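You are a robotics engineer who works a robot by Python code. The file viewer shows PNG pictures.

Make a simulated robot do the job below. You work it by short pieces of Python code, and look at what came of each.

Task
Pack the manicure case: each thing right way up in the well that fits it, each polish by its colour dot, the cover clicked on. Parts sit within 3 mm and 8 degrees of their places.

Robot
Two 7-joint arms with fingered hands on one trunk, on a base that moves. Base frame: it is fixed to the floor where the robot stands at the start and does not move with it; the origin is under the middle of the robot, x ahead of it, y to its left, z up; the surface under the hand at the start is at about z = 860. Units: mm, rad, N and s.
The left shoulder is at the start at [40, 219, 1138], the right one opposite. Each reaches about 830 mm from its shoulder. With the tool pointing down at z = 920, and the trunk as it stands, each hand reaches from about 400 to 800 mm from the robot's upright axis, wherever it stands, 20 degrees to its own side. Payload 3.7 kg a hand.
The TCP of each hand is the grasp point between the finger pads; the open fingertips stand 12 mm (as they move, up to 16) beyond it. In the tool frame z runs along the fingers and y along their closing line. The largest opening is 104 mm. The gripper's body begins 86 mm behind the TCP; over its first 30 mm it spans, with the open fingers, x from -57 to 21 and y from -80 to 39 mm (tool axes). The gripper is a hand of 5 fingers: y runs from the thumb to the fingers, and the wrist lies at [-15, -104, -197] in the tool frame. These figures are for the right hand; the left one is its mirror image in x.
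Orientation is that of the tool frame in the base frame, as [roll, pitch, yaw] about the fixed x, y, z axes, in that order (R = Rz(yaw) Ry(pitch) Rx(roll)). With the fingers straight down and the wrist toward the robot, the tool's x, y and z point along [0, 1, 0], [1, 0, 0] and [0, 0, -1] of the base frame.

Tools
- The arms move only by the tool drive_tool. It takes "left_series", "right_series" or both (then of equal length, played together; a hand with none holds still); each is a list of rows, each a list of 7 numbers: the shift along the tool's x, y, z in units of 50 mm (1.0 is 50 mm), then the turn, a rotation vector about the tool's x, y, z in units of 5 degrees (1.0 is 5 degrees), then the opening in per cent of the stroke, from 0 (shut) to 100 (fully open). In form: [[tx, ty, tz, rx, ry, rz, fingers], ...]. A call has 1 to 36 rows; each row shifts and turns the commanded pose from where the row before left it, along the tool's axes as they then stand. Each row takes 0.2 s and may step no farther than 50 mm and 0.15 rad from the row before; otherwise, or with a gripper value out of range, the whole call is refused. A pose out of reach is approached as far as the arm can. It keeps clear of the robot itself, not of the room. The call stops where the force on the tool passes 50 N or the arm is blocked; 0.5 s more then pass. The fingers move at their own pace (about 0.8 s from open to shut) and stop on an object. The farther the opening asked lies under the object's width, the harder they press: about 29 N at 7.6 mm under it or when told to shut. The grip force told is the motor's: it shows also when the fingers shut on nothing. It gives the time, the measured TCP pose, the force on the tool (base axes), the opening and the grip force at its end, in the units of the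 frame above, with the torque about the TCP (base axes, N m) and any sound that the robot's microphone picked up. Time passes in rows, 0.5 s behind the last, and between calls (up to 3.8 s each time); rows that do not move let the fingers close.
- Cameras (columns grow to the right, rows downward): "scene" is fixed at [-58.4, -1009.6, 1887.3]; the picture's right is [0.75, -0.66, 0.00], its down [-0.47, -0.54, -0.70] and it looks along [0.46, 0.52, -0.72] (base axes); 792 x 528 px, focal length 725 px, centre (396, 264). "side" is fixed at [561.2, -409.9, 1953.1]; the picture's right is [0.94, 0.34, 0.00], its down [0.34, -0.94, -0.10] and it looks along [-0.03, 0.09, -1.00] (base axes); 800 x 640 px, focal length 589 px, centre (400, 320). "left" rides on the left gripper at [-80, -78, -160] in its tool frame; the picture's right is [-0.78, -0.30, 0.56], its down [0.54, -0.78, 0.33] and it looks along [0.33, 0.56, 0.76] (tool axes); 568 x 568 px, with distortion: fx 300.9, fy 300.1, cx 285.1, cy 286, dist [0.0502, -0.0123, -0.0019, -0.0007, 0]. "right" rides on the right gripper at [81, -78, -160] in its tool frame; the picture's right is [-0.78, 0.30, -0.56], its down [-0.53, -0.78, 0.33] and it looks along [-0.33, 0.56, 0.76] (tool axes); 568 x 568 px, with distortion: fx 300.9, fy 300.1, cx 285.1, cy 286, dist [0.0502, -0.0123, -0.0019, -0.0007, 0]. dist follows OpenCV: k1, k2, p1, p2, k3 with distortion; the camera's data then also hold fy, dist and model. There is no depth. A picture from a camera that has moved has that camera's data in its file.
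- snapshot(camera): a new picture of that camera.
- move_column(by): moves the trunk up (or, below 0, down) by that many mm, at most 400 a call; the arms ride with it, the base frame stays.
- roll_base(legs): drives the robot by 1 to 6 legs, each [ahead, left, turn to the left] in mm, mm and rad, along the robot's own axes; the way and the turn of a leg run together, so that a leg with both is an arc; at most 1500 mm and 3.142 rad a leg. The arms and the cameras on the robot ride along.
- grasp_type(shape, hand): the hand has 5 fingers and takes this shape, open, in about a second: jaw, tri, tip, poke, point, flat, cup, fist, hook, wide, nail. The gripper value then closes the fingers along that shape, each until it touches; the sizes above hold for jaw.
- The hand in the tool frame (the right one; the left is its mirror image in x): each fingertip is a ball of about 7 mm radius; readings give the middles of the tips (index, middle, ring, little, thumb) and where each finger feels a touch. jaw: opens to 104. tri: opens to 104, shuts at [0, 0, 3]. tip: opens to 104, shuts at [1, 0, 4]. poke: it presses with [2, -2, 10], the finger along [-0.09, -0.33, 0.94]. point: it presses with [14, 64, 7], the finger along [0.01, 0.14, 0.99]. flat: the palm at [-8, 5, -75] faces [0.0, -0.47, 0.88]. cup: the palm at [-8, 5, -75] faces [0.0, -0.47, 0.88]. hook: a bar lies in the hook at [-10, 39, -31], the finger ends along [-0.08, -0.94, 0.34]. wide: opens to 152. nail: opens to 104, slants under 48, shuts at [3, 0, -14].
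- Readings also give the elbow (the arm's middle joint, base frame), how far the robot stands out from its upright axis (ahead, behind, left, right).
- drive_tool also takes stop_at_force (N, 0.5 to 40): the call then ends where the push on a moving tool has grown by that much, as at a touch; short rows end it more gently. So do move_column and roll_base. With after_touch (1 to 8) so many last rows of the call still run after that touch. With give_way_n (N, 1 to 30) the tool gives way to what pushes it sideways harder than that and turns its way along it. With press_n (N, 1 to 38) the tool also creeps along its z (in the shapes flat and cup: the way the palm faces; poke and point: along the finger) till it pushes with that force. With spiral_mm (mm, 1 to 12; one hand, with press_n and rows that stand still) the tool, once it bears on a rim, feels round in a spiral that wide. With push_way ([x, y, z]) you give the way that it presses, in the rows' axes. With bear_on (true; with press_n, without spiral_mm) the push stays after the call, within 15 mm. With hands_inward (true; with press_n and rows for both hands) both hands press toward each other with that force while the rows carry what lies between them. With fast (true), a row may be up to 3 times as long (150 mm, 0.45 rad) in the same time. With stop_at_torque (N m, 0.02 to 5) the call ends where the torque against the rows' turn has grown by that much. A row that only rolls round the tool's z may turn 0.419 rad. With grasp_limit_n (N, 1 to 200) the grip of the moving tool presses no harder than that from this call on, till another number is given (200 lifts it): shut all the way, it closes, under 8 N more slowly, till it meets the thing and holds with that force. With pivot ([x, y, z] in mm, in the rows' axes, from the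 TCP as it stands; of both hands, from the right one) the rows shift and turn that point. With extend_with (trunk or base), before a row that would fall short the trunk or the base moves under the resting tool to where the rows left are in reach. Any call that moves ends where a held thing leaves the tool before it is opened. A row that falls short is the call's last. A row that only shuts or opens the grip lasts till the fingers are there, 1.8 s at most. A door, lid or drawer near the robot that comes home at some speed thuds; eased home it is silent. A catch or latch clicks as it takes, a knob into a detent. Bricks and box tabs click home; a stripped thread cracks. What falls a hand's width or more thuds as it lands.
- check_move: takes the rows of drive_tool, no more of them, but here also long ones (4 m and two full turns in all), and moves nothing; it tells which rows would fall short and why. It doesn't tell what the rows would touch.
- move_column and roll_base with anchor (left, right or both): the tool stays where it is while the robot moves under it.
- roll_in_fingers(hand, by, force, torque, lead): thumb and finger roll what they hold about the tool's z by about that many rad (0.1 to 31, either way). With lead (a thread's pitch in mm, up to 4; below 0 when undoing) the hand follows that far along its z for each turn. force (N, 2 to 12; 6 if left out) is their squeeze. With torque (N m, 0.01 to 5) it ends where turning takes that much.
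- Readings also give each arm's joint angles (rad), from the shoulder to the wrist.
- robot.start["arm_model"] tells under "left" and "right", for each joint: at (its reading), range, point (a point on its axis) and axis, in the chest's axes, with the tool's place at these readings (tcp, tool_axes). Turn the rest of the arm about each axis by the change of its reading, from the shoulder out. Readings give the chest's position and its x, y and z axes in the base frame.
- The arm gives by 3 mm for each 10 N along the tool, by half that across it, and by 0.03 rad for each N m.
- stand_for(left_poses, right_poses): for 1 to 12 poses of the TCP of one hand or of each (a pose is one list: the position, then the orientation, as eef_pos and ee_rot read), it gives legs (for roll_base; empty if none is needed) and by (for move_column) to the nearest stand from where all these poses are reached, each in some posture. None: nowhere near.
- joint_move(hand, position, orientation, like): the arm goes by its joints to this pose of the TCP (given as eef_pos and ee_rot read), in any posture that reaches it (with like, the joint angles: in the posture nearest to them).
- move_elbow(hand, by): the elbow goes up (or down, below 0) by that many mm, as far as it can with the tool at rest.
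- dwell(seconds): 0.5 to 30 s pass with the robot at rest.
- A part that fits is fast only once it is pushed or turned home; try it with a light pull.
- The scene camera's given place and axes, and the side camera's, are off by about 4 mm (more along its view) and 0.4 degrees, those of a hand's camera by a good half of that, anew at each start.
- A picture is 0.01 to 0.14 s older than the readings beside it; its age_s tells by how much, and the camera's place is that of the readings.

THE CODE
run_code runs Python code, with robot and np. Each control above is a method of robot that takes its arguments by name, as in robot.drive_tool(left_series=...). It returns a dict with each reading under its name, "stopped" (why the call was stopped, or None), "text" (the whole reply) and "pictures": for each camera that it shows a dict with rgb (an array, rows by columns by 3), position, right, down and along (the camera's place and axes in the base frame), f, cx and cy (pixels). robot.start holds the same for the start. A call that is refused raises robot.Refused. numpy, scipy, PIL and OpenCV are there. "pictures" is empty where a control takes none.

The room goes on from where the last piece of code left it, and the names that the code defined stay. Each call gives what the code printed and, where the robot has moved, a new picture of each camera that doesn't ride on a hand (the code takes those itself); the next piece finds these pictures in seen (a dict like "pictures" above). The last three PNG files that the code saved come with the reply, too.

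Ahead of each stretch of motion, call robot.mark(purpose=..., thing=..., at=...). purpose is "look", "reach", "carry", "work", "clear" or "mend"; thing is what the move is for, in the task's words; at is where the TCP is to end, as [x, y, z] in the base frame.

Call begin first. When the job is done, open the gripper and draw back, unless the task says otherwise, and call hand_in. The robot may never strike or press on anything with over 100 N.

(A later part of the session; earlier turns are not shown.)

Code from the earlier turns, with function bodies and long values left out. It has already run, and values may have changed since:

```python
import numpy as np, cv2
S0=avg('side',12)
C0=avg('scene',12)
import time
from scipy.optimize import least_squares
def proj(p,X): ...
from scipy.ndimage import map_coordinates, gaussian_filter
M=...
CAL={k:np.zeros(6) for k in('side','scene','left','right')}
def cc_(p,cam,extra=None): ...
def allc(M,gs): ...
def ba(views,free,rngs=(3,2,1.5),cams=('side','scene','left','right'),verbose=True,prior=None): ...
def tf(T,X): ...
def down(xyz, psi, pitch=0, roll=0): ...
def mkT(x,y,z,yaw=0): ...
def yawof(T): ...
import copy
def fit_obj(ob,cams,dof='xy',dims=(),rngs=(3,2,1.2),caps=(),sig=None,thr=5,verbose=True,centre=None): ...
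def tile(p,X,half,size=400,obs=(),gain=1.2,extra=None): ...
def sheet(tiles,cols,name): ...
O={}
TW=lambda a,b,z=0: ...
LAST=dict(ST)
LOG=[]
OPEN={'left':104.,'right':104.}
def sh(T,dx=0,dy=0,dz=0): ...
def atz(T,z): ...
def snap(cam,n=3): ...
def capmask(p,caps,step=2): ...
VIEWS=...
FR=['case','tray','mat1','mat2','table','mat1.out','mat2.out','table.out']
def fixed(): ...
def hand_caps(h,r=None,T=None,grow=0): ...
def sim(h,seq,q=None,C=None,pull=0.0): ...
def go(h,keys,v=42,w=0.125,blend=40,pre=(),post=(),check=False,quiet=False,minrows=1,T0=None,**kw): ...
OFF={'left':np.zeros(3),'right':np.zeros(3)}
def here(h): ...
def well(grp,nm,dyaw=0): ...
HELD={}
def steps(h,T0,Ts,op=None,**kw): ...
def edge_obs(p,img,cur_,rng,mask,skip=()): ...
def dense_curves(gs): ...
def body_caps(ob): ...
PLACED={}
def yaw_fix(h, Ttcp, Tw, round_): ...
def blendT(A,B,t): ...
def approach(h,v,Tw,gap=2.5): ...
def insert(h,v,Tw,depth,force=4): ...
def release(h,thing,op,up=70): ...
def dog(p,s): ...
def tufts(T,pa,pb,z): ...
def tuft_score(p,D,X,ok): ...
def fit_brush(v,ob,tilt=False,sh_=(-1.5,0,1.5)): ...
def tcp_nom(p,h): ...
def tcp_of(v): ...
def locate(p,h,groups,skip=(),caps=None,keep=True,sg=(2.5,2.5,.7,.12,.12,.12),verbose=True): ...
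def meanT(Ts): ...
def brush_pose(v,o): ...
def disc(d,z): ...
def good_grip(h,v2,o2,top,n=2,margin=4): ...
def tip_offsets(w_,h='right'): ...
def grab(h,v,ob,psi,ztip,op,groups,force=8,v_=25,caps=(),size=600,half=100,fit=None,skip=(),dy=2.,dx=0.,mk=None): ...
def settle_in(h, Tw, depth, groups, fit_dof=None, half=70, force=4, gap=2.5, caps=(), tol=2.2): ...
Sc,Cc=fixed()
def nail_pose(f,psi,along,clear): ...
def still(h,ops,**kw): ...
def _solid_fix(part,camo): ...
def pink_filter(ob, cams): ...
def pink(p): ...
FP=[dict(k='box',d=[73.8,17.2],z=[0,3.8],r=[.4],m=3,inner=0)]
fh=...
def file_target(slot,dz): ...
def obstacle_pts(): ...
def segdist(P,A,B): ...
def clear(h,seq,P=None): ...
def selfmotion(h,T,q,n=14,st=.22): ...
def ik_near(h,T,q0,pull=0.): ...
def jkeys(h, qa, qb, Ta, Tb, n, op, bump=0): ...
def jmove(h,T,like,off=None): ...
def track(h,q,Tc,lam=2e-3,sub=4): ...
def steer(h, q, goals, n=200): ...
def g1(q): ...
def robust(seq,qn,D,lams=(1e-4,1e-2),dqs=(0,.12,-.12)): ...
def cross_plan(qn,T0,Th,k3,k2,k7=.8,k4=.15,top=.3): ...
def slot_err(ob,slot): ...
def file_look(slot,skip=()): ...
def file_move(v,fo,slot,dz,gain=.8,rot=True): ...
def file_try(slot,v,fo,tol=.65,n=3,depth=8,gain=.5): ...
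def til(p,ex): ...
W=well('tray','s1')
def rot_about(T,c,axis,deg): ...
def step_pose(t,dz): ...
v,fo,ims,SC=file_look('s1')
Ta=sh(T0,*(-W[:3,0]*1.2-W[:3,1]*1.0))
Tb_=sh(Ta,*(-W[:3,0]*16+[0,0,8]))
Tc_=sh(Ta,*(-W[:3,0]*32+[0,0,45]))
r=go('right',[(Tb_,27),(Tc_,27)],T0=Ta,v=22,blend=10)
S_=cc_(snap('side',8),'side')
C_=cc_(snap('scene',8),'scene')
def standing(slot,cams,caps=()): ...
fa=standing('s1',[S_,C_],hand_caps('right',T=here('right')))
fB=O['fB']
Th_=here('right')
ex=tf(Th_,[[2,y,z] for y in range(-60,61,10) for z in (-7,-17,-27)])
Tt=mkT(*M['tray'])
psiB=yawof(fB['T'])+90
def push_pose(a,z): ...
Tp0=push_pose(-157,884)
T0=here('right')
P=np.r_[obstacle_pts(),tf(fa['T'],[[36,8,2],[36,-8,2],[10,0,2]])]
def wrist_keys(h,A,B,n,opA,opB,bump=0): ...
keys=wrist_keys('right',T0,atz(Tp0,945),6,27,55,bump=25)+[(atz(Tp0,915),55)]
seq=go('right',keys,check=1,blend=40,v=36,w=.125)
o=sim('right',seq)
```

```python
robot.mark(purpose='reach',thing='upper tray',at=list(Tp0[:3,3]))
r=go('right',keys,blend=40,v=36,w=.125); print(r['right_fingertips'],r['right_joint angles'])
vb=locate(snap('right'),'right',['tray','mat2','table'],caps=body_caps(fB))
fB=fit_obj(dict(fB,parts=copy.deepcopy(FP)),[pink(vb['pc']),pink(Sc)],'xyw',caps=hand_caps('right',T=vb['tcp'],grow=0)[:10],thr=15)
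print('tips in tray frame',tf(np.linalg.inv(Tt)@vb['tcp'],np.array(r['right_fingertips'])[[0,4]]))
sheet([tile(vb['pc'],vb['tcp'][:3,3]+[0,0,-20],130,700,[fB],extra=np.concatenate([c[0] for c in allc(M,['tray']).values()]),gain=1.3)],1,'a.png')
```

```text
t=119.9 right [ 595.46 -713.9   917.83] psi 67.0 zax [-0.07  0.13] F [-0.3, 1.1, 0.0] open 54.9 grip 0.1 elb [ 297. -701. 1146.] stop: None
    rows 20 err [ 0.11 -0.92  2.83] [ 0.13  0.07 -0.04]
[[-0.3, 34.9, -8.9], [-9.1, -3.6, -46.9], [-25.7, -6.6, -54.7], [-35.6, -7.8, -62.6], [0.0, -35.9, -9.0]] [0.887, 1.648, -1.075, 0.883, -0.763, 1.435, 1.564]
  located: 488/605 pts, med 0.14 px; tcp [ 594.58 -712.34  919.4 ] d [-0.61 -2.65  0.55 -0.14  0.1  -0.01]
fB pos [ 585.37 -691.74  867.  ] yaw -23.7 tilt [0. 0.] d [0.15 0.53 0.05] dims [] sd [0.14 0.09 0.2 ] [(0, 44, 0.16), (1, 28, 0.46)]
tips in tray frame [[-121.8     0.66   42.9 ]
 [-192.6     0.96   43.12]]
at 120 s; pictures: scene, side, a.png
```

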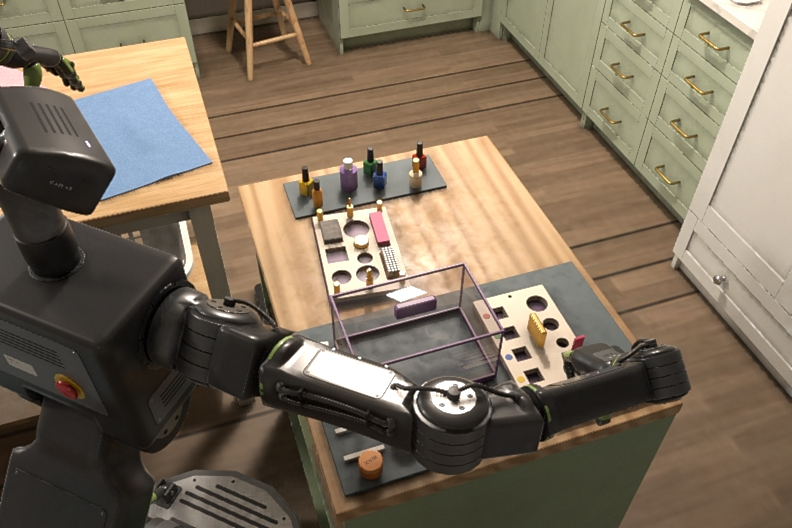

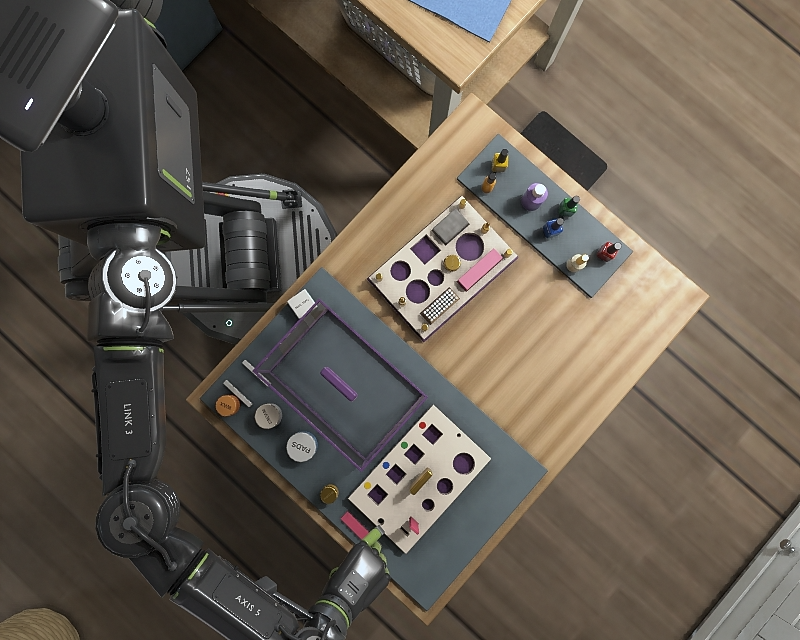

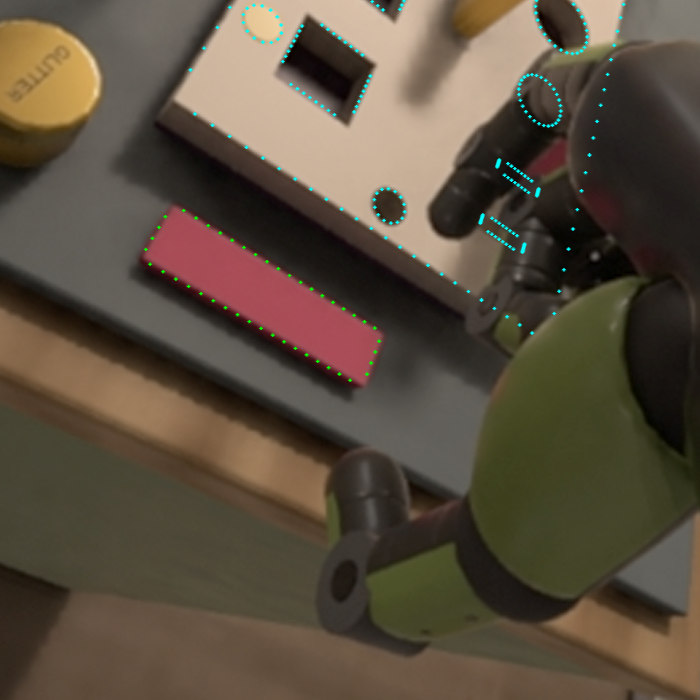

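```python
T0=vb['tcp']; Ta=push_pose(-180,881)
r=go('right',[(atz(Ta,908),101),(Ta,101)],T0=T0,v=16,blend=6,minrows=5); tip=tf(np.linalg.inv(Tt)@here('right'),r['right_fingertips'][0]); print('index in tray frame',tip,r.get('right_touch'))
if -127<tip[0]<-119 and -9<tip[2]<-2 and abs(r['right_wrist_force'][2])<3:
    d=-119.7-tip[0]+30; T0=here('right'); robot.mark(purpose='work',thing='upper tray',at=list(T0[:3,3]+Tt[:3,0]*d))
    r=steps('right',T0,[sh(T0,*(Tt[:3,0]*d*t)) for t in np.linspace(0,1,8)[1:]],stop_at_force=12)
    S_=cc_(snap('side',5),'side'); C_=cc_(snap('scene',5),'scene'); p=snap('right')
    sheet([p['rgb'],tile(S_,TW(0,0),90,568,extra=np.concatenate([c[0] for c in allc(M,['tray']).values()]))],2,'a.png')
```

```text
t=121.4 right [ 587.28 -732.74  879.4 ] psi 67.0 zax [-0.07  0.13] F [0.6, -0.4, 1.2] open 94.0 grip 0.1 elb [ 310. -694. 1135.] stop: None
    rows 6 err [ 0.9   1.41 -1.6 ] [ 0.13  0.07 -0.04]
index in tray frame [-121.44   -0.42   -8.95] None
t=123.6 right [ 598.78 -704.04  878.6 ] psi 67.0 zax [-0.07  0.13] F [-0.7, -1.0, -0.2] open 97.8 grip 0.1 elb [ 307. -696. 1138.] stop: None
    ['right_touch: [[2.2, 66.3, 4.2], -, -, -, -]']
at 124 s; pictures: scene, side, a.png
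```

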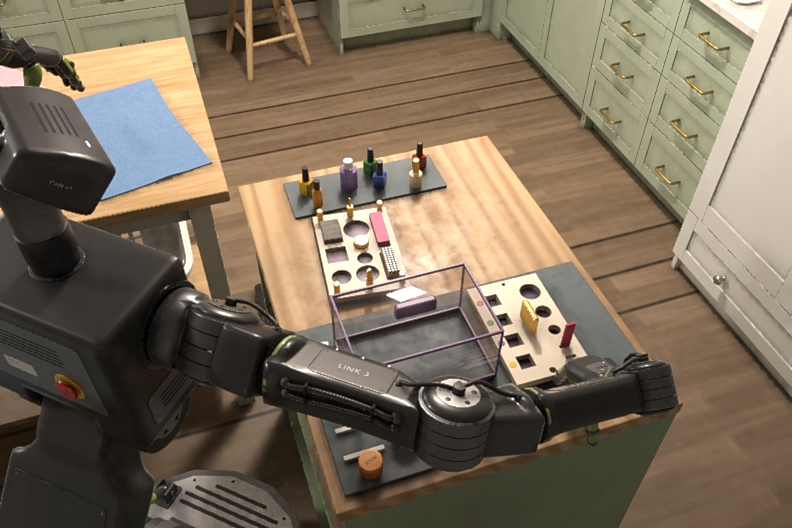

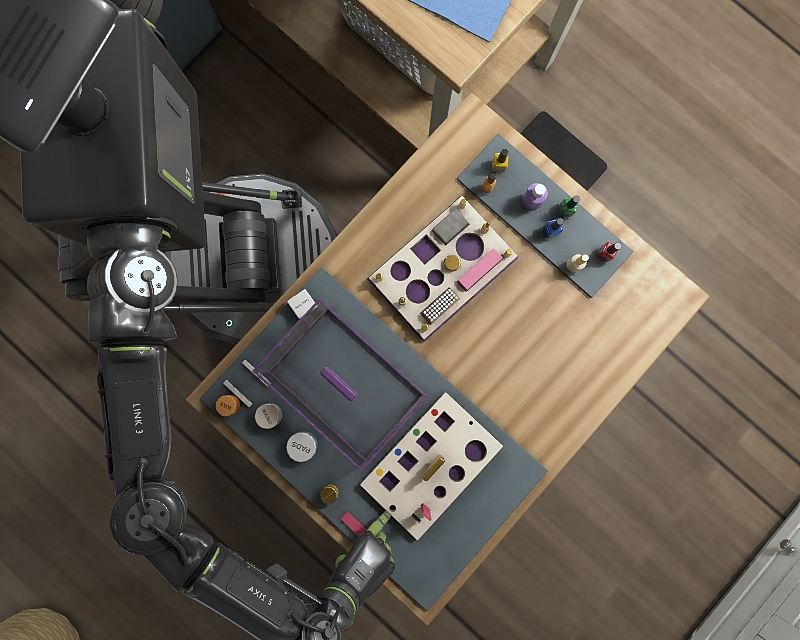

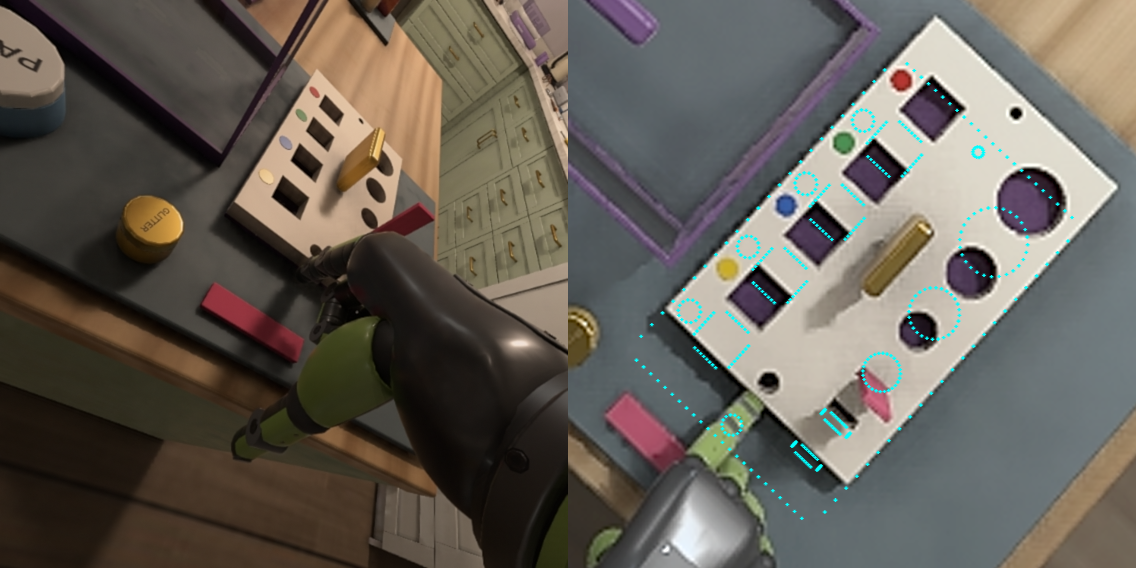

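```python
XS=np.array([1.5,1.5,1.2,.12,.12,.12])
sel=VIEWS[:8]+[w_ for w_ in VIEWS[8:] if 'pc' in w_][::2]+[vb]; sel=list({id(a):a for a in sel}.values()); print(len(sel))
import warnings; warnings.filterwarnings('ignore')
FT=[k for k in M if k.startswith('tray.')]; old={k:M[k].copy() for k in M}; oldCAL={k:v_.copy() for k,v_ in CAL.items()}
t=time.time(); s=ba(sel,FR+FT,rngs=(1.8,),prior=lambda:np.array([(M['mat1'][2]-M['mat2'][2])/0.3])); print(time.time()-t)
for k in FR[:5]+FT: print(k,M[k],M[k]-old[k])
def refit_frame(grp,cams,x0=None,rngs=(4,2,1.5),caps=(),dof=(0,1,3),skip=()):
    if x0 is not None: M[grp]=np.array(x0,float)
    masks=[capmask(p,list(caps),4) if len(caps) else np.ones(p['rgb'].shape[:2],bool) for p in cams]
    for rng in rngs:
        ob=[edge_obs(p,gaussian_filter(p['rgb'].astype(np.float32),(.4,.4,0)),dense_curves([grp]),rng,m_,skip) for p,m_ in zip(cams,masks)]; T0i=np.linalg.inv(mkT(*M[grp])); f0=M[grp].copy()
        def res(x,raw=False):
            f=f0.copy(); f[list(dof)]+=x; r=np.concatenate([((proj(p,tf(mkT(*f)@T0i,X))-q)*n).sum(1) for p,(X,q,n) in zip(cams,ob)])
            return r if raw else np.sign(r)*np.sqrt(np.log1p((r/max(.25,rng/6))**2))
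        x=least_squares(res,np.zeros(len(dof))).x; M[grp][list(dof)]+=x
    r=res(x,True); print(grp,M[grp],len(r),'med %.2f'%np.median(np.abs(r)))
S_=cc_(snap('side',8),'side'); C_=cc_(snap('scene',8),'scene'); c0=M['case'].copy(); refit_frame('case',[S_]); print('case moved',M['case']-c0); M['case']=c0
refit_frame('tray',[S_],M['tray']+[12.5,28.5,0,0],rngs=(4,3,2,1.5)); Tt=mkT(*M['tray'])
```

```text
20
med |r| [('side', 1096, 0.1), ('scene', 1028, 0.17), ('left', 377, 0.09), ('right', 517, 0.08), ('left', 318, 0.12), ('right', 457, 0.08), ('right', 93, 0.1), ('right', 90, 0.11), ('right', 154, 0.07), ('right', 74, 0.2), ('right', 14, 0.09), ('right', 118, 0.16), ('right', 108, 0.09), ('right', 154, 0.09), ('right', 173, 0.33), ('right', 57, 0.12), ('right', 254, 0.16), ('right', 156, 0.19), ('right', 104, 0.06), ('right', 377, 0.1)]
side [ 0.63 -1.3  -4.25 -0.08 -0.01 -0.12]
scene [-1.35 -0.11  9.28  0.37  0.14 -0.33]
left [-1.35  1.71 -1.3  -0.07 -0.01  0.09]
right [-1.56 -0.98 -0.05 -0.   -0.07  0.14]
32.163663148880005
case [ 568.45 -191.08  879.33   61.62] [0.34 0.76 0.12 0.03]
tray [ 656.75 -567.03  885.76   67.09] [0.14 1.39 0.41 0.05]
mat1 [715.49 -28.81 867.38 -22.56] [-0.09  0.65  0.51  0.02]
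mat2 [ 551.04 -524.81  867.28  -22.12] [ 0.17  1.19  0.59 -0.  ]
table [ 631.37 -326.52  859.56  -22.11] [0.33 1.28 0.09 0.02]
tray.out [225.3 140.7] [-0.52 -0.57]
tray.red [72.29 36.15 26.83 27.29] [-0.2  -0.21  0.09  0.11]
tray.green [24.02 36.06 26.87 27.27] [-0.31 -0.19  0.42  0.15]
tray.blue [-24.21  36.03  27.25  27.26] [-0.51 -0.16  1.03  0.36]
tray.yellow [-72.36  35.97  27.2   27.29] [-0.1  -0.08  0.48  0.39]
tray.rem [ 71.88 -40.2   39.42] [-0.59 -0.02  0.86]
tray.top [ 19.9  -42.19  29.28] [-0.4  -0.04  0.69]
tray.oil [-24.26 -42.19  22.29] [-0.42  0.16  1.1 ]
tray.dr [71.77 59.98 12.71] [-0.36 -0.28  0.47]
tray.dg [23.85 59.83 13.02] [-0.07 -0.26  0.62]
tray.db [-24.01  60.16  11.64] [ 0.25  0.02 -0.56]
tray.dy [-72.15  59.99  11.78] [ 0.76 -0.18 -0.86]
tray.h1 [103.26   0.12   6.6 ] [-0.45 -0.03  0.54]
tray.h2 [-102.46   -0.25   12.12] [-0.05 -0.08  0.88]
tray.s1 [-62.06 -42.29   5.59  19.42] [-0.04  0.08  0.29  0.36]
tray.s2 [-86.35 -42.27   6.32  19.5 ] [-0.09  0.17  0.75  0.4 ]
case [ 568.44 -191.16  879.33   61.61] 559 med 0.11
case moved [-0.01 -0.08  0.   -0.  ]
tray [ 669.1  -538.4   885.76   66.69] 677 med 0.09
at 124 s; pictures: none, as the robot has not moved
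```

```python
import inspect
names=['snap','cc_','fixed','proj','onz','tri','tile','sheet','crop','pink','refit_frame','locate','fit_obj','fit_multi','disc','hand_caps','arm_caps','body_caps','placed_caps','down','sh','atz','turn','blendT','mkT','yawof','tf','here','cur','upd','go','go2','steps','still','okmove','sim','clear','reach','ik_near','wrist_keys','grip_pose','grab','good_grip','hold','tcp_for','yaw_fix','look_held','offw','approach','insert','settle_in','release','nail_pose','file_target','file_look','file_move','slot_err','rot_about','standing','steer','cross_plan','leg','obstacle_pts','well','CW','TW']
import PIL.Image as I
S_=cc_(snap('side',6),'side'); C_=cc_(snap('scene',6),'scene')
I.fromarray(np.clip(S_['rgb'],0,255).astype(np.uint8)).resize((1600,1280),I.BICUBIC).save('side_now.png')
I.fromarray(np.clip(C_['rgb'],0,255).astype(np.uint8)).resize((1584,1056),I.BICUBIC).save('scene_now.png')
p=snap('right',3); I.fromarray(np.clip(p['rgb'],0,255).astype(np.uint8)).resize((1136,1136),I.BICUBIC).save('right_now.png')
print(fB['T'], {k:v for k,v in fB.items() if k not in('T','obs')})
print(fh['parts'], FP)
print({k:v for k,v in LAST.items() if k!='text'})
print(OFF, OPEN, list(O.keys()), list(PLACED.keys()))
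```

```text
136.1], 'chest axes': [[0.9057, 0.4238, -0.0001], [-0.4238, 0.9057, 0.0011], [0.0005, -0.0009, 1.0]], 'pictures': {'scene': {'position': array([  -58.4, -1009.6,  1887.3]), 'right': array([ 0.75, -0.66,  0.  ]), 'down': array([-0.47, -0.54, -0.7 ]), 'along': array([ 0.46,  0.52, -0.72]), 'f': 725.3, 'cx': 396.0, 'cy': 264.0, 'age_s': 0.123, 'rgb': array([[[117, 116,  93],
        [117, 115,  91],
        [117, 110,  83],
        ...,
        [253, 237, 215],
        [254, 238, 216],
        [253, 236, 215]],

       [[118, 115,  93],
        [115, 110,  86],
        [116, 106,  77],
        ...,
        [252, 236, 215],
        [254, 238, 217],
        [254, 238, 217]],

       [[121, 113,  86],
        [119, 108,  76],
        [122, 106,  67],
        ...,
        [253, 238, 217],
        [255, 240, 219],
        [247, 233, 212]],

       ...,

       [[ 40,  30,  21],
        [ 38,  28,  19],
        [ 37,  28,  19],
        ...,
        [ 98,  78,  60],
        [ 99,  80,  61],
        [ 96,  78,  59]],

       [[ 39,  29,  21],
        [ 38,  28,  19],
        [ 39,  28,  18],
        ...,
        [ 97,  77,  59],
        [ 96,  77,  58],
        [ 97,  77,  60]],

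       [[ 38,  28,  20],
        [ 39,  29,  20],
        [ 40,  29,  20],
        ...,
        [ 95,  76,  57],
        [ 95,  76,  57],
        [ 95,  76,  58]]], shape=(528, 792, 3), dtype=uint8)}, 'right': {'position': array([ 219.6, -291.4, 1299.6]), 'right': array([ 0.3 , -0.78,  0.56]), 'down': array([-0.78, -0.53, -0.33]), 'along': array([ 0.56, -0.33, -0.76]), 'f': 300.9, 'cx': 285.1, 'cy': 286.0, 'fy': 300.1, 'dist': array([ 0.05, -0.01, -0.  , -0.  ,  0.  ]), 'model': 'radial', 'age_s': 0.106, 'rgb': array([[[ 72,  55,  41],
        [ 54,  40,  29],
        [ 93,  80,  70],
        ...,
        [128, 111,  95],
        [157, 140, 121],
        [169, 152, 132]],

       [[ 80,  62,  46],
        [ 47,  32,  21],
        [ 56,  43,  34],
        ...,
        [144, 127, 111],
        [165, 147, 129],
        [171, 154, 135]],

       [[ 88,  68,  51],
        [ 51,  35,  23],
        [ 32,  19,  10],
        ...,
        [160, 142, 125],
        [171, 153, 135],
        [172, 155, 136]],

       ...,

       [[ 51,  38,  27],
        [ 51,  38,  26],
        [ 52,  38,  26],
        ...,
        [ 95, 105,  46],
        [ 93, 102,  44],
        [ 91, 100,  43]],

       [[ 53,  39,  29],
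        [ 52,  38,  27],
        [ 53,  39,  28],
        ...,
        [ 93, 102,  44],
        [ 92, 101,  44],
        [ 93, 101,  45]],

       [[ 52,  38,  28],
        [ 53,  38,  28],
        [ 53,  39,  28],
        ...,
        [ 92, 101,  44],
        [ 91, 100,  43],
        [ 91, 101,  44]]], shape=(568, 568, 3), dtype=uint8)}, 'left': {'position': array([ 348.3,  -72.6, 1280.7]), 'right': array([-0.3 , -0.78, -0.56]), 'down': array([-0.78,  0.54, -0.33]), 'along': array([ 0.55,  0.34, -0.76]), 'f': 300.9, 'cx': 285.1, 'cy': 286.0, 'fy': 300.1, 'dist': array([ 0.05, -0.01, -0.  , -0.  ,  0.  ]), 'model': 'radial', 'age_s': 0.119, 'rgb': array([[[241, 231, 211],
        [246, 237, 216],
        [245, 235, 215],
        ...,
        [148, 110,  71],
        [143, 106,  68],
        [138, 103,  67]],

       [[243, 233, 212],
        [246, 236, 215],
        [248, 238, 218],
        ...,
        [145, 106,  68],
        [141, 103,  66],
        [138, 102,  65]],

       [[244, 234, 213],
        [246, 236, 215],
        [245, 235, 215],
        ...,
        [148, 109,  70],
        [145, 106,  68],
        [141, 104,  65]],

       ...,

       [[ 32,  27,  21],
        [ 32,  28,  22],
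        [ 33,  29,  23],
        ...,
        [ 39,  38,  34],
        [ 42,  40,  37],
        [ 40,  40,  36]],

       [[ 31,  26,  20],
        [ 33,  28,  23],
        [ 33,  29,  23],
        ...,
        [ 39,  38,  35],
        [ 40,  38,  35],
        [ 41,  40,  36]],

       [[ 31,  27,  21],
        [ 33,  28,  23],
        [ 32,  27,  21],
        ...,
        [ 39,  37,  34],
        [ 40,  38,  35],
        [ 42,  41,  36]]], shape=(568, 568, 3), dtype=uint8)}, 'side': {'position': array([ 561.2, -409.9, 1953.1]), 'right': array([0.94, 0.34, 0.  ]), 'down': array([ 0.34, -0.94, -0.1 ]), 'along': array([-0.03,  0.09, -1.  ]), 'f': 588.8, 'cx': 400.0, 'cy': 320.0, 'age_s': 0.091, 'rgb': array([[[ 65,  76,  81],
        [ 64,  75,  79],
        [ 65,  76,  80],
        ...,
        [129, 109,  90],
        [129, 109,  88],
        [129, 108,  87]],

       [[ 63,  75,  80],
        [ 64,  75,  80],
        [ 64,  75,  79],
        ...,
        [130, 110,  92],
        [129, 109,  89],
        [127, 106,  86]],

       [[ 63,  76,  80],
        [ 65,  76,  81],
        [ 64,  75,  80],
        ...,
        [129, 109,  91],
        [129, 109,  90],
        [129, 108,  89]],

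       ...,

       [[117, 102,  75],
        [115, 100,  73],
        [109,  94,  67],
        ...,
        [143, 145, 140],
        [144, 144, 139],
        [144, 144, 139]],

       [[123, 107,  79],
        [122, 107,  78],
        [122, 107,  79],
        ...,
        [142, 144, 139],
        [142, 143, 139],
        [141, 142, 137]],

       [[127, 110,  83],
        [127, 111,  83],
        [126, 109,  80],
        ...,
        [142, 143, 140],
        [142, 143, 139],
        [143, 144, 138]]], shape=(640, 800, 3), dtype=uint8)}}, 'arm_model': {'left': {'at': [1.96437, 0.35552, -1.36939, 1.90119, 1.38108, -1.74987, 1.50674], 'range': [[-1.15192, 2.96706], [-0.40143, 2.56563], [-2.56563, 2.56563], [0.03491, 2.51327], [-2.86234, 2.86234], [-2.00713, 2.00713], [-3.00197, 3.00197]], 'point': [[39.1, 152.5, 0.4], [39.1, 221.1, 0.2], [121.5, 254.2, 34.5], [318.5, 313.3, 120.6], [331.2, 221.9, 146.7], [320.1, 26.5, 183.2], [353.2, 26.4, 139.3]], 'axis': [[0.0, -1.0, 0.0017], [-0.3842, 0.0016, 0.9233], [-0.8656, -0.3486, -0.3596], [0.4407, -0.189, -0.8776], [0.0557, 0.9815, -0.1834], [-0.7968, -0.067, -0.6006], [-0.602, 0.0018, 0.7985]], 'slides': [False, False, False, False, False, False, False], 'tcp': [424.6, 11.0, -14.0], 'tool_axes': [[-0.0013, 1.0, -0.0033], [1.0, 0.0013, 0.0003], [0.0003, -0.0033, -1.0]]}, 'right': {'at': [1.14494, 1.78181, -0.35133, 2.24764, 1.81252, -1.57586, 0.58992], 'range': [[-1.15192, 2.96706], [-0.40143, 2.56563], [-2.56563, 2.56563], [0.03491, 2.51327], [-2.86234, 2.86234], [-2.00713, 2.00713], [-3.00197, 3.00197]], 'point': [[39.1, -148.7, 0.9], [39.1, -217.2, 1.0], [21.0, -310.3, 9.4], [-7.5, -528.8, 43.2], [60.1, -492.7, 100.8], [191.6, -381.8, 201.0], [224.7, -381.9, 157.1]], 'axis': [[0.0, -1.0, 0.0017], [-0.4124, -0.0015, -0.911], [-0.1908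, -0.9777, 0.088], [-0.6945, 0.1978, 0.6918], [0.6603, 0.5571, 0.5036], [0.4437, -0.8304, 0.3369], [0.6025, -0.0018, -0.7981]], 'slides': [False, False, False, False, False, False, False], 'tcp': [296.2, -367.2, 3.9], 'tool_axes': [[0.0002, 1.0, -0.0021], [1.0, -0.0002, 0.0009], [0.0009, -0.0021, -1.0]]}}, "left joints allow a turn about the tool's z of": [1.92, -2.094], "right joints allow a turn about the tool's z of": [2.094, -0.524], 'right_touch': [[2.2, 66.3, 4.2], None, None, None, None], 'stopped in row 5 (right hand)': "the force on the tool changed by as much as was asked; the commanded pose now lies on the row's line, as far along as the tool got", 'heard': 'thud', 'stopped in row 15 (right hand)': 'the held thing left the tool; the commanded pose is now the measured one', 'stopped in row 4 (right hand)': "the force on the tool changed by as much as was asked; the commanded pose now lies on the row's line, as far along as the tool got", 'stopped in row 8 (right hand)': 'the held thing left the tool; the commanded pose is now the measured one', 'left_mean force': [-0.28, -0.11, 0.15], 'right_mean force': [0.08, -0.22, -0.16]}
{'left': array([0., 0., 0.]), 'right': array([-2.02, -1.04,  0.4 ])} {'left': 104.0, 'right': 101.0} ['wax', 'cream', 'pads', 'potA', 'potB', 'pum', 'buf', 'fA', 'fB', 'brush', 'tips'] ['pum', 'buf', 'brush', 'potA']
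at 124 s; pictures: side_now.png, scene_now.png, right_now.png
```

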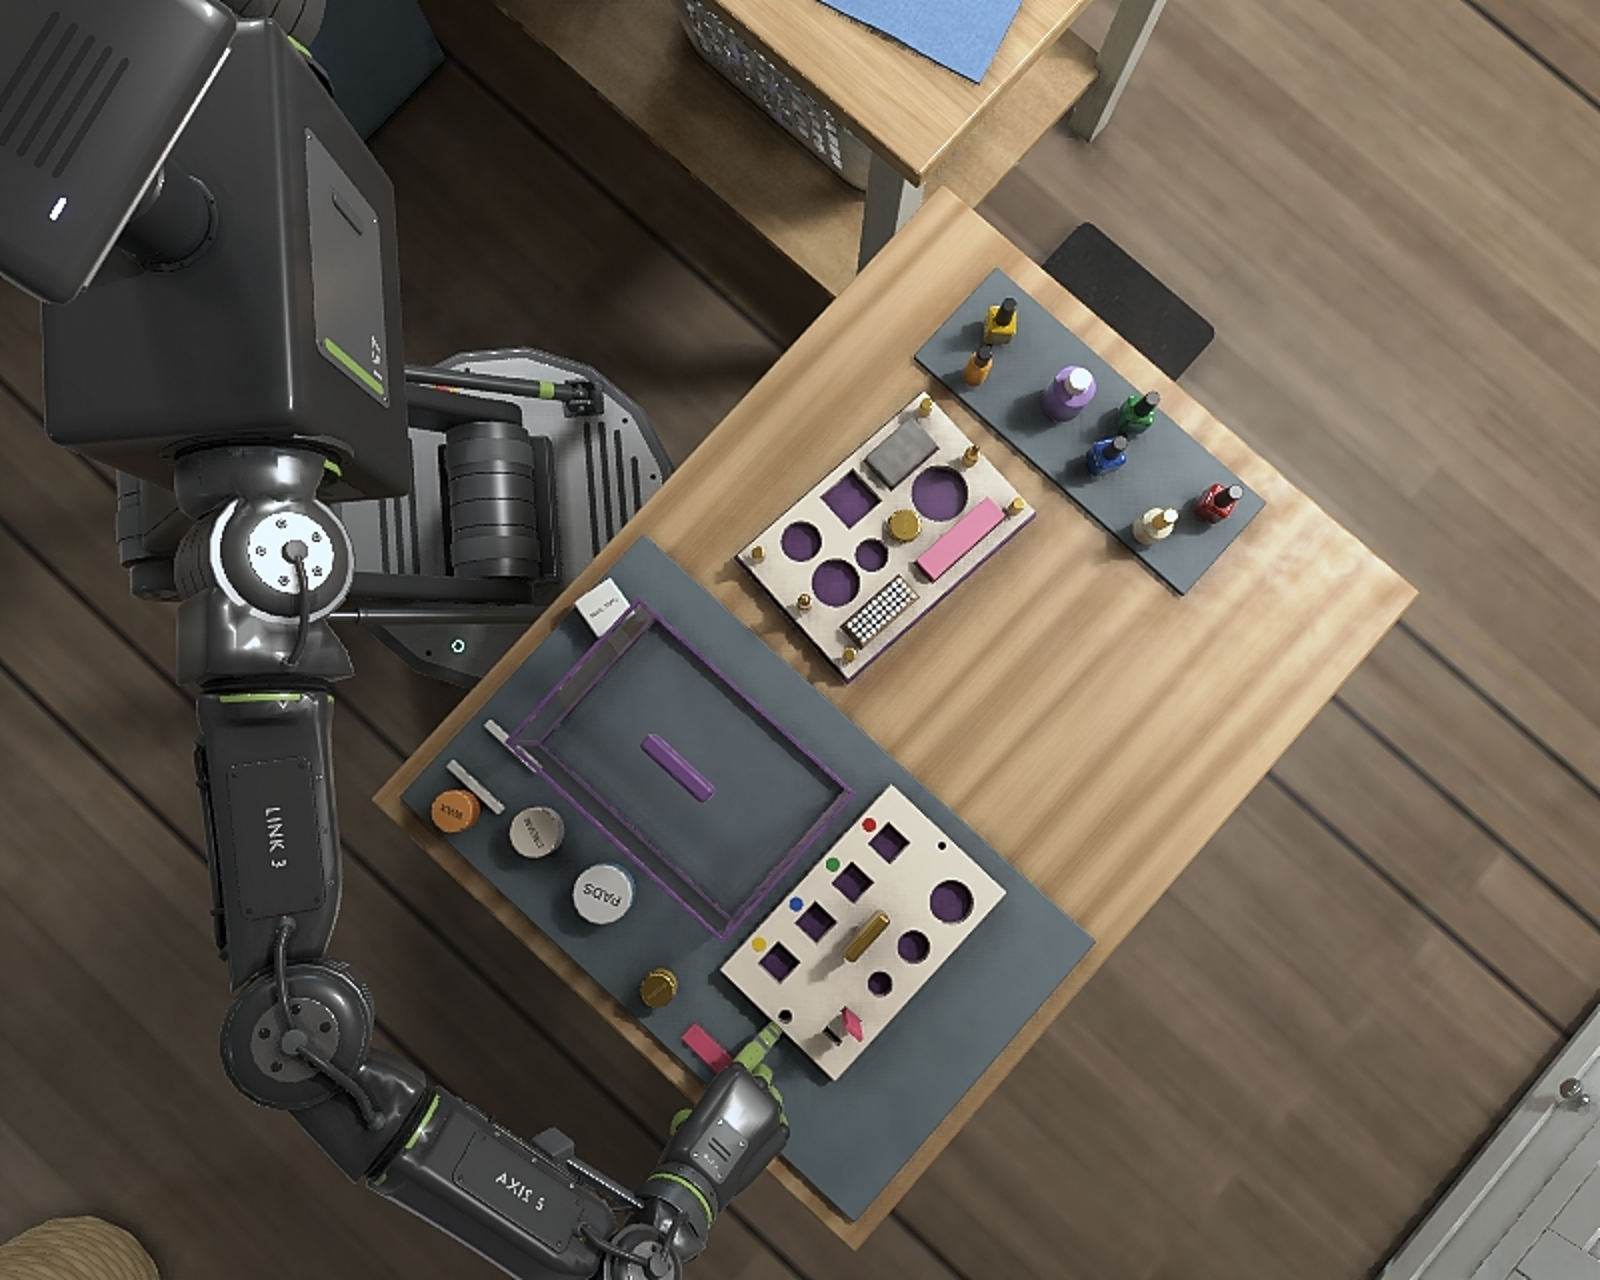

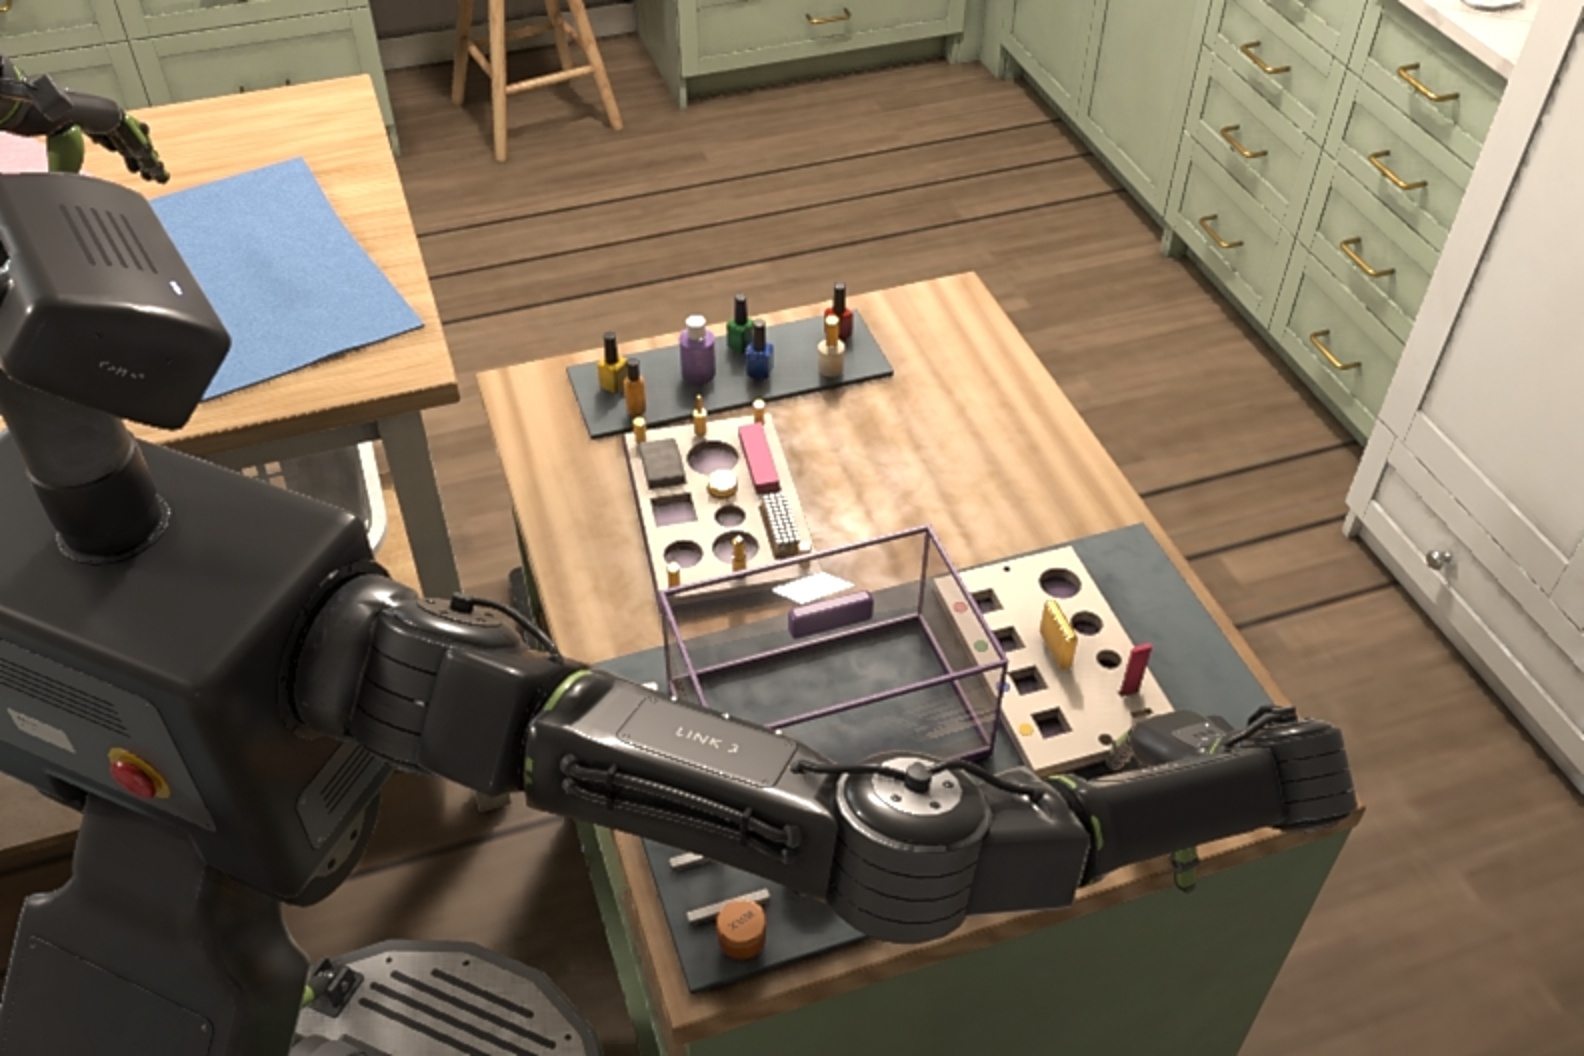

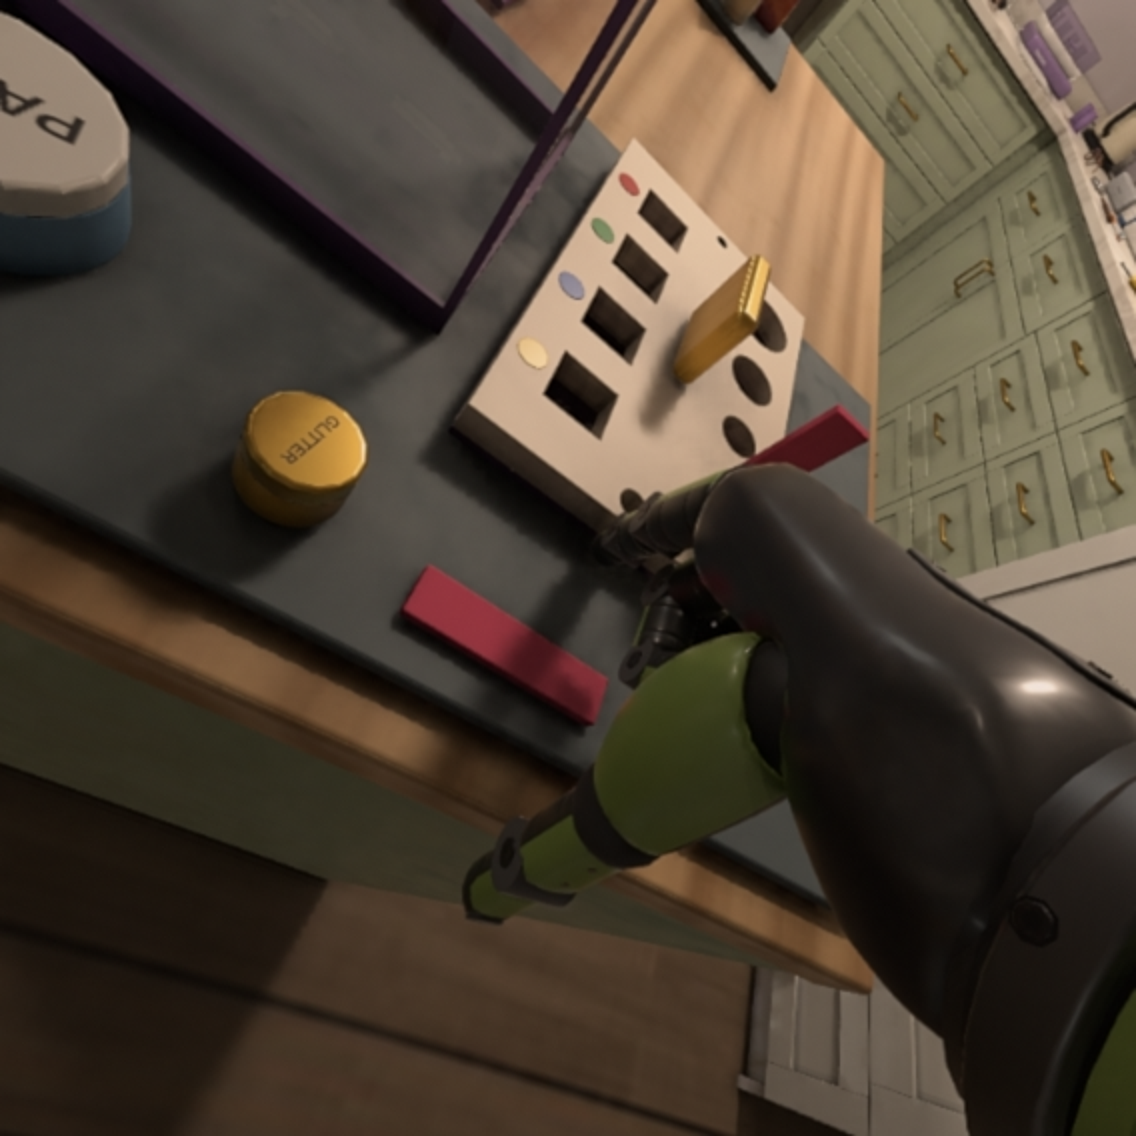

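```python
print(fB['T'].round(2), fB['parts'])
print(fh['parts'], FP)
for k in ['right_fingertips','right_opening','right_joint angles','right_elbow','robot x, y, heading','trunk travel']:
    print(k, LAST.get(k))
p=snap('right',4)
v=locate(p,'right',['tray','mat2'],keep=False,caps=[(TW(-27,0,20),TW(27,0,20),24),(TW(-62,-42,0),TW(-62,-42,60),12)])
f=fit_obj(fB,[pink(v['pc'])],'xyw',caps=hand_caps('right',T=v['tcp'],grow=1),rngs=(5,3,2,1.2),thr=10)
f2=fit_obj(fB,[pink(cc_(S0,'side')),pink(cc_(C0,'scene'))],'xyw',rngs=(4,3,2,1.2),thr=10)
sheet([tile(v['pc'],f['T'][:3,3],80,700,[f],gain=1.5),tile(cc_(S0,'side'),f['T'][:3,3],30,700,[f2],gain=1.3)],2,'t.png')
print([ (h,np.round(T[:3,3],1), round(np.degrees(np.arctan2(T[1,1],T[0,1])),1), np.round(T[:3,2],2)) for h,T,_,_ in LOG[-14:]])
```

```text
[[   0.92    0.4     0.    585.37]
 [  -0.4     0.92    0.   -691.74]
 [   0.      0.      1.    867.  ]
 [   0.      0.      0.      1.  ]] [{'k': 'box', 'd': [73.8, 17.2], 'z': [0, 3.8], 'r': [0.4], 'm': 3, 'inner': 0}]
[{'k': 'box', 'd': [73.8, 17.2], 'z': [0, 3.8], 'r': [0.4], 'm': 3, 'inner': 0}] [{'k': 'box', 'd': [73.8, 17.2], 'z': [0, 3.8], 'r': [0.4], 'm': 3, 'inner': 0}]
right_fingertips [[-0.2, 58.7, 2.3], [-9.1, -3.6, -46.9], [-25.7, -6.6, -54.7], [-35.6, -7.8, -62.6], [0.3, -58.9, 1.8]]
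right_opening 97.8
right_joint angles [0.824, 1.607, -1.141, 0.873, -0.679, 1.342, 1.499]
right_elbow [307.2, -696.4, 1138.2]
robot x, y, heading [33.6, -233.3, 0.441]
trunk travel None
  located: 443/475 pts, med 0.10 px; tcp [ 599.81 -703.91  878.79] d [ 0.7  -0.85  0.3  -0.08 -0.02 -0.07]
fB pos [ 586.07 -690.19  867.  ] yaw -23.8 tilt [0. 0.] d [ 0.69  1.56 -0.11] dims [] sd [0.13 0.09 0.22] [(0, 44, 0.21)]
fB pos [ 586.62 -689.58  867.  ] yaw -23.9 tilt [0. 0.] d [ 1.25  2.16 -0.13] dims [] sd [0.26 0.17 0.38] [(0, 26, 0.72), (1, 44, 0.11)]
[('right', array([ 727.1, -445.4,  922. ]), np.float64(0.0), array([ 0.,  0., -1.])), ('right', array([ 727.4, -444.8,  888.2]), np.float64(0.0), array([ 0., -0., -1.])), ('right', array([ 581.3, -181.1,  908.3]), np.float64(25.1), array([ 0.,  0., -1.])), ('right', array([ 647.2, -256.9,  912. ]), np.float64(52.0), array([ 0.,  0., -1.])), ('right', array([ 648.2, -256.3,  881.2]), np.float64(52.0), array([-0., -0., -1.])), ('right', array([ 582. , -180.3,  908.4]), np.float64(52.1), array([ 0.,  0., -1.])), ('right', array([ 606.4, -210.6,  970.8]), np.float64(44.1), array([ 0.,  0., -1.])), ('right', array([ 797.4, -587.1,  905. ]), np.float64(-12.3), array([ 0.,  0., -1.])), ('right', array([ 797. , -588.6,  865. ]), np.float64(-12.2), array([ 0.,  0., -1.])), ('right', array([ 795.9, -587.2,  968. ]), np.float64(-12.4), array([-0., -0., -1.])), ('right', array([ 675.3, -635.6,  962.4]), np.float64(-19.3), array([0.33, 0.94, 0.02])), ('right', array([ 661.9, -666.4,  977.3]), np.float64(-18.7), array([ 0.31,  0.94, -0.15])), ('right', array([ 595.4, -713. ,  915. ]), np.float64(67.0), array([ 0., -0., -1.])), ('right', array([ 586.4, -734.2,  881. ]), np.float64(67.0), array([ 0.,  0., -1.]))]
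at 124 s; pictures: t.png
```

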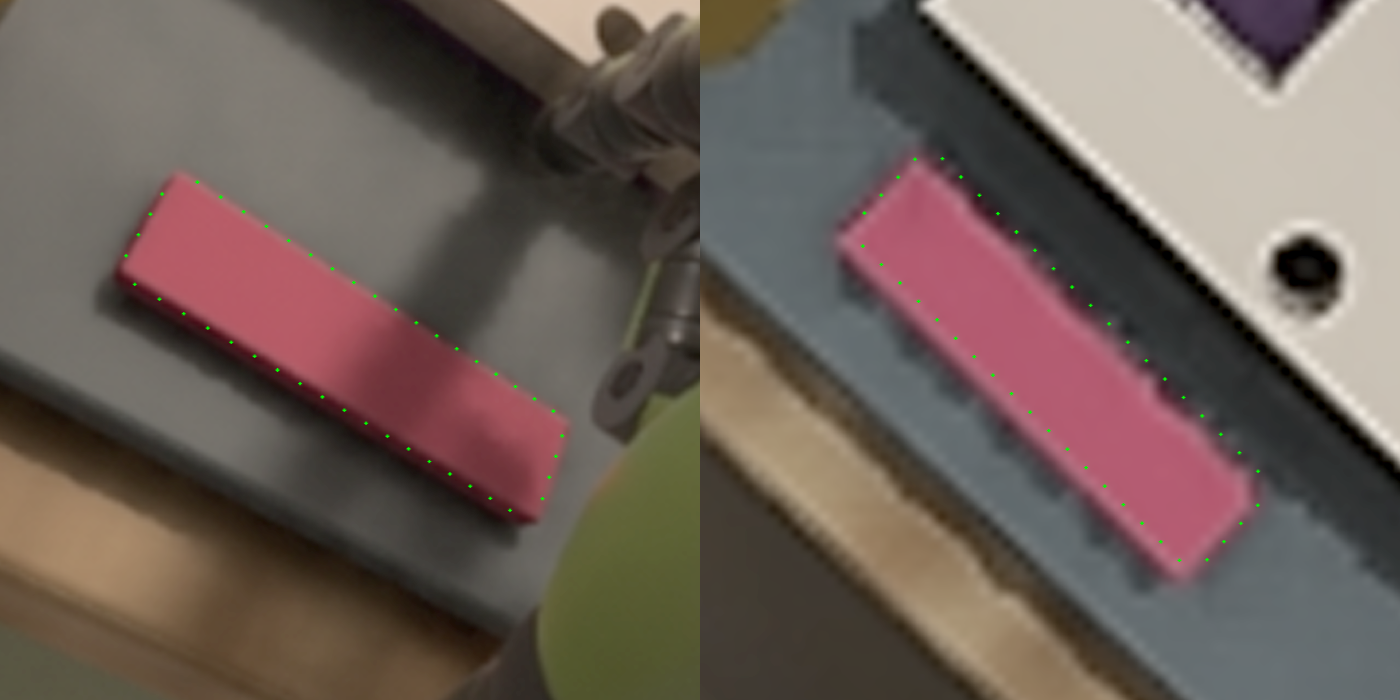

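```python
Sc,Cc=fixed()
for cams,nm in (([pink(Sc)],'side'),([pink(Cc)],'scene'),([pink(v['pc'])],'hand')):
    print(nm); fit_obj(fB,cams,'xyw',rngs=(5,3,2,1.2),thr=10)
f3=fit_obj(fB,[pink(Sc),pink(Cc),pink(v['pc'])],'xyzw',rngs=(5,3,2,1.2),thr=10)
f4=fit_obj(fB,[Sc,Cc,v['pc']],'xyzw',dims=[(0,'d',0),(0,'d',1),(0,'z',1)],rngs=(5,3,2,1.2),thr=5)
print(f4['parts'])
sheet([tile(v['pc'],f3['T'][:3,3],70,600,[f3],gain=1.5),tile(Sc,f3['T'][:3,3],28,600,[f3],gain=1.3),tile(Cc,f3['T'][:3,3],28,600,[f3],gain=1.3),
       tile(v['pc'],f3['T'][:3,3],70,600,[],gain=1.5),tile(S_,f3['T'][:3,3],28,600,[f3],gain=1.3),tile(Cc,f3['T'][:3,3],28,600,[],gain=1.3)],3,'t.png')
print(M.keys())
```

```text
side
fB pos [ 585.29 -691.55  867.  ] yaw -23.8 tilt [0. 0.] d [-0.09  0.19 -0.1 ] dims [] sd [0.26 0.19 0.46] [(0, 44, 0.19)]
scene
fB pos [ 587.17 -689.66  867.  ] yaw -23.9 tilt [0. 0.] d [ 1.8   2.08 -0.14] dims [] sd [0.26 0.17 0.37] [(0, 44, 0.07)]
hand
fB pos [ 586.07 -690.19  867.  ] yaw -23.8 tilt [0. 0.] d [ 0.69  1.56 -0.11] dims [] sd [0.13 0.09 0.22] [(0, 44, 0.21)]
fB pos [ 585.26 -690.66  869.76] yaw -24.1 tilt [0. 0.] d [-0.11  1.09  2.76 -0.36] dims [] sd [0.13 0.09 0.23 0.18] [(0, 44, 0.14), (1, 44, 0.1), (2, 44, 0.38)]
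fB pos [ 585.73 -690.96  872.14] yaw -23.8 tilt [0. 0.] d [ 0.36  0.78  5.14 -0.03] dims [74.51 18.54 -0.84] sd [0.16 0.08 0.51 0.14] [(0, 46, 0.08), (1, 46, 0.22), (2, 46, 0.11)]
[{'k': 'box', 'd': [np.float64(74.51008275433543), np.float64(18.541636661917213)], 'z': [0, np.float64(-0.8403117953635834)], 'r': [0.4], 'm': 3, 'inner': 0}]
dict_keys(['case', 'case.out', 'case.pum', 'case.tips', 'case.buf', 'case.brush', 'case.pads', 'case.p1', 'case.p2', 'case.cream', 'case.wax', 'tray', 'tray.out', 'tray.red', 'tray.green', 'tray.blue', 'tray.yellow', 'tray.rem', 'tray.top', 'tray.oil', 'tray.dr', 'tray.dg', 'tray.db', 'tray.dy', 'tray.h1', 'tray.h2', 'tray.s1', 'tray.s2', 'table', 'table.out', 'mat1', 'mat1.out', 'mat2', 'mat2.out'])
at 124 s; pictures: t.png
```

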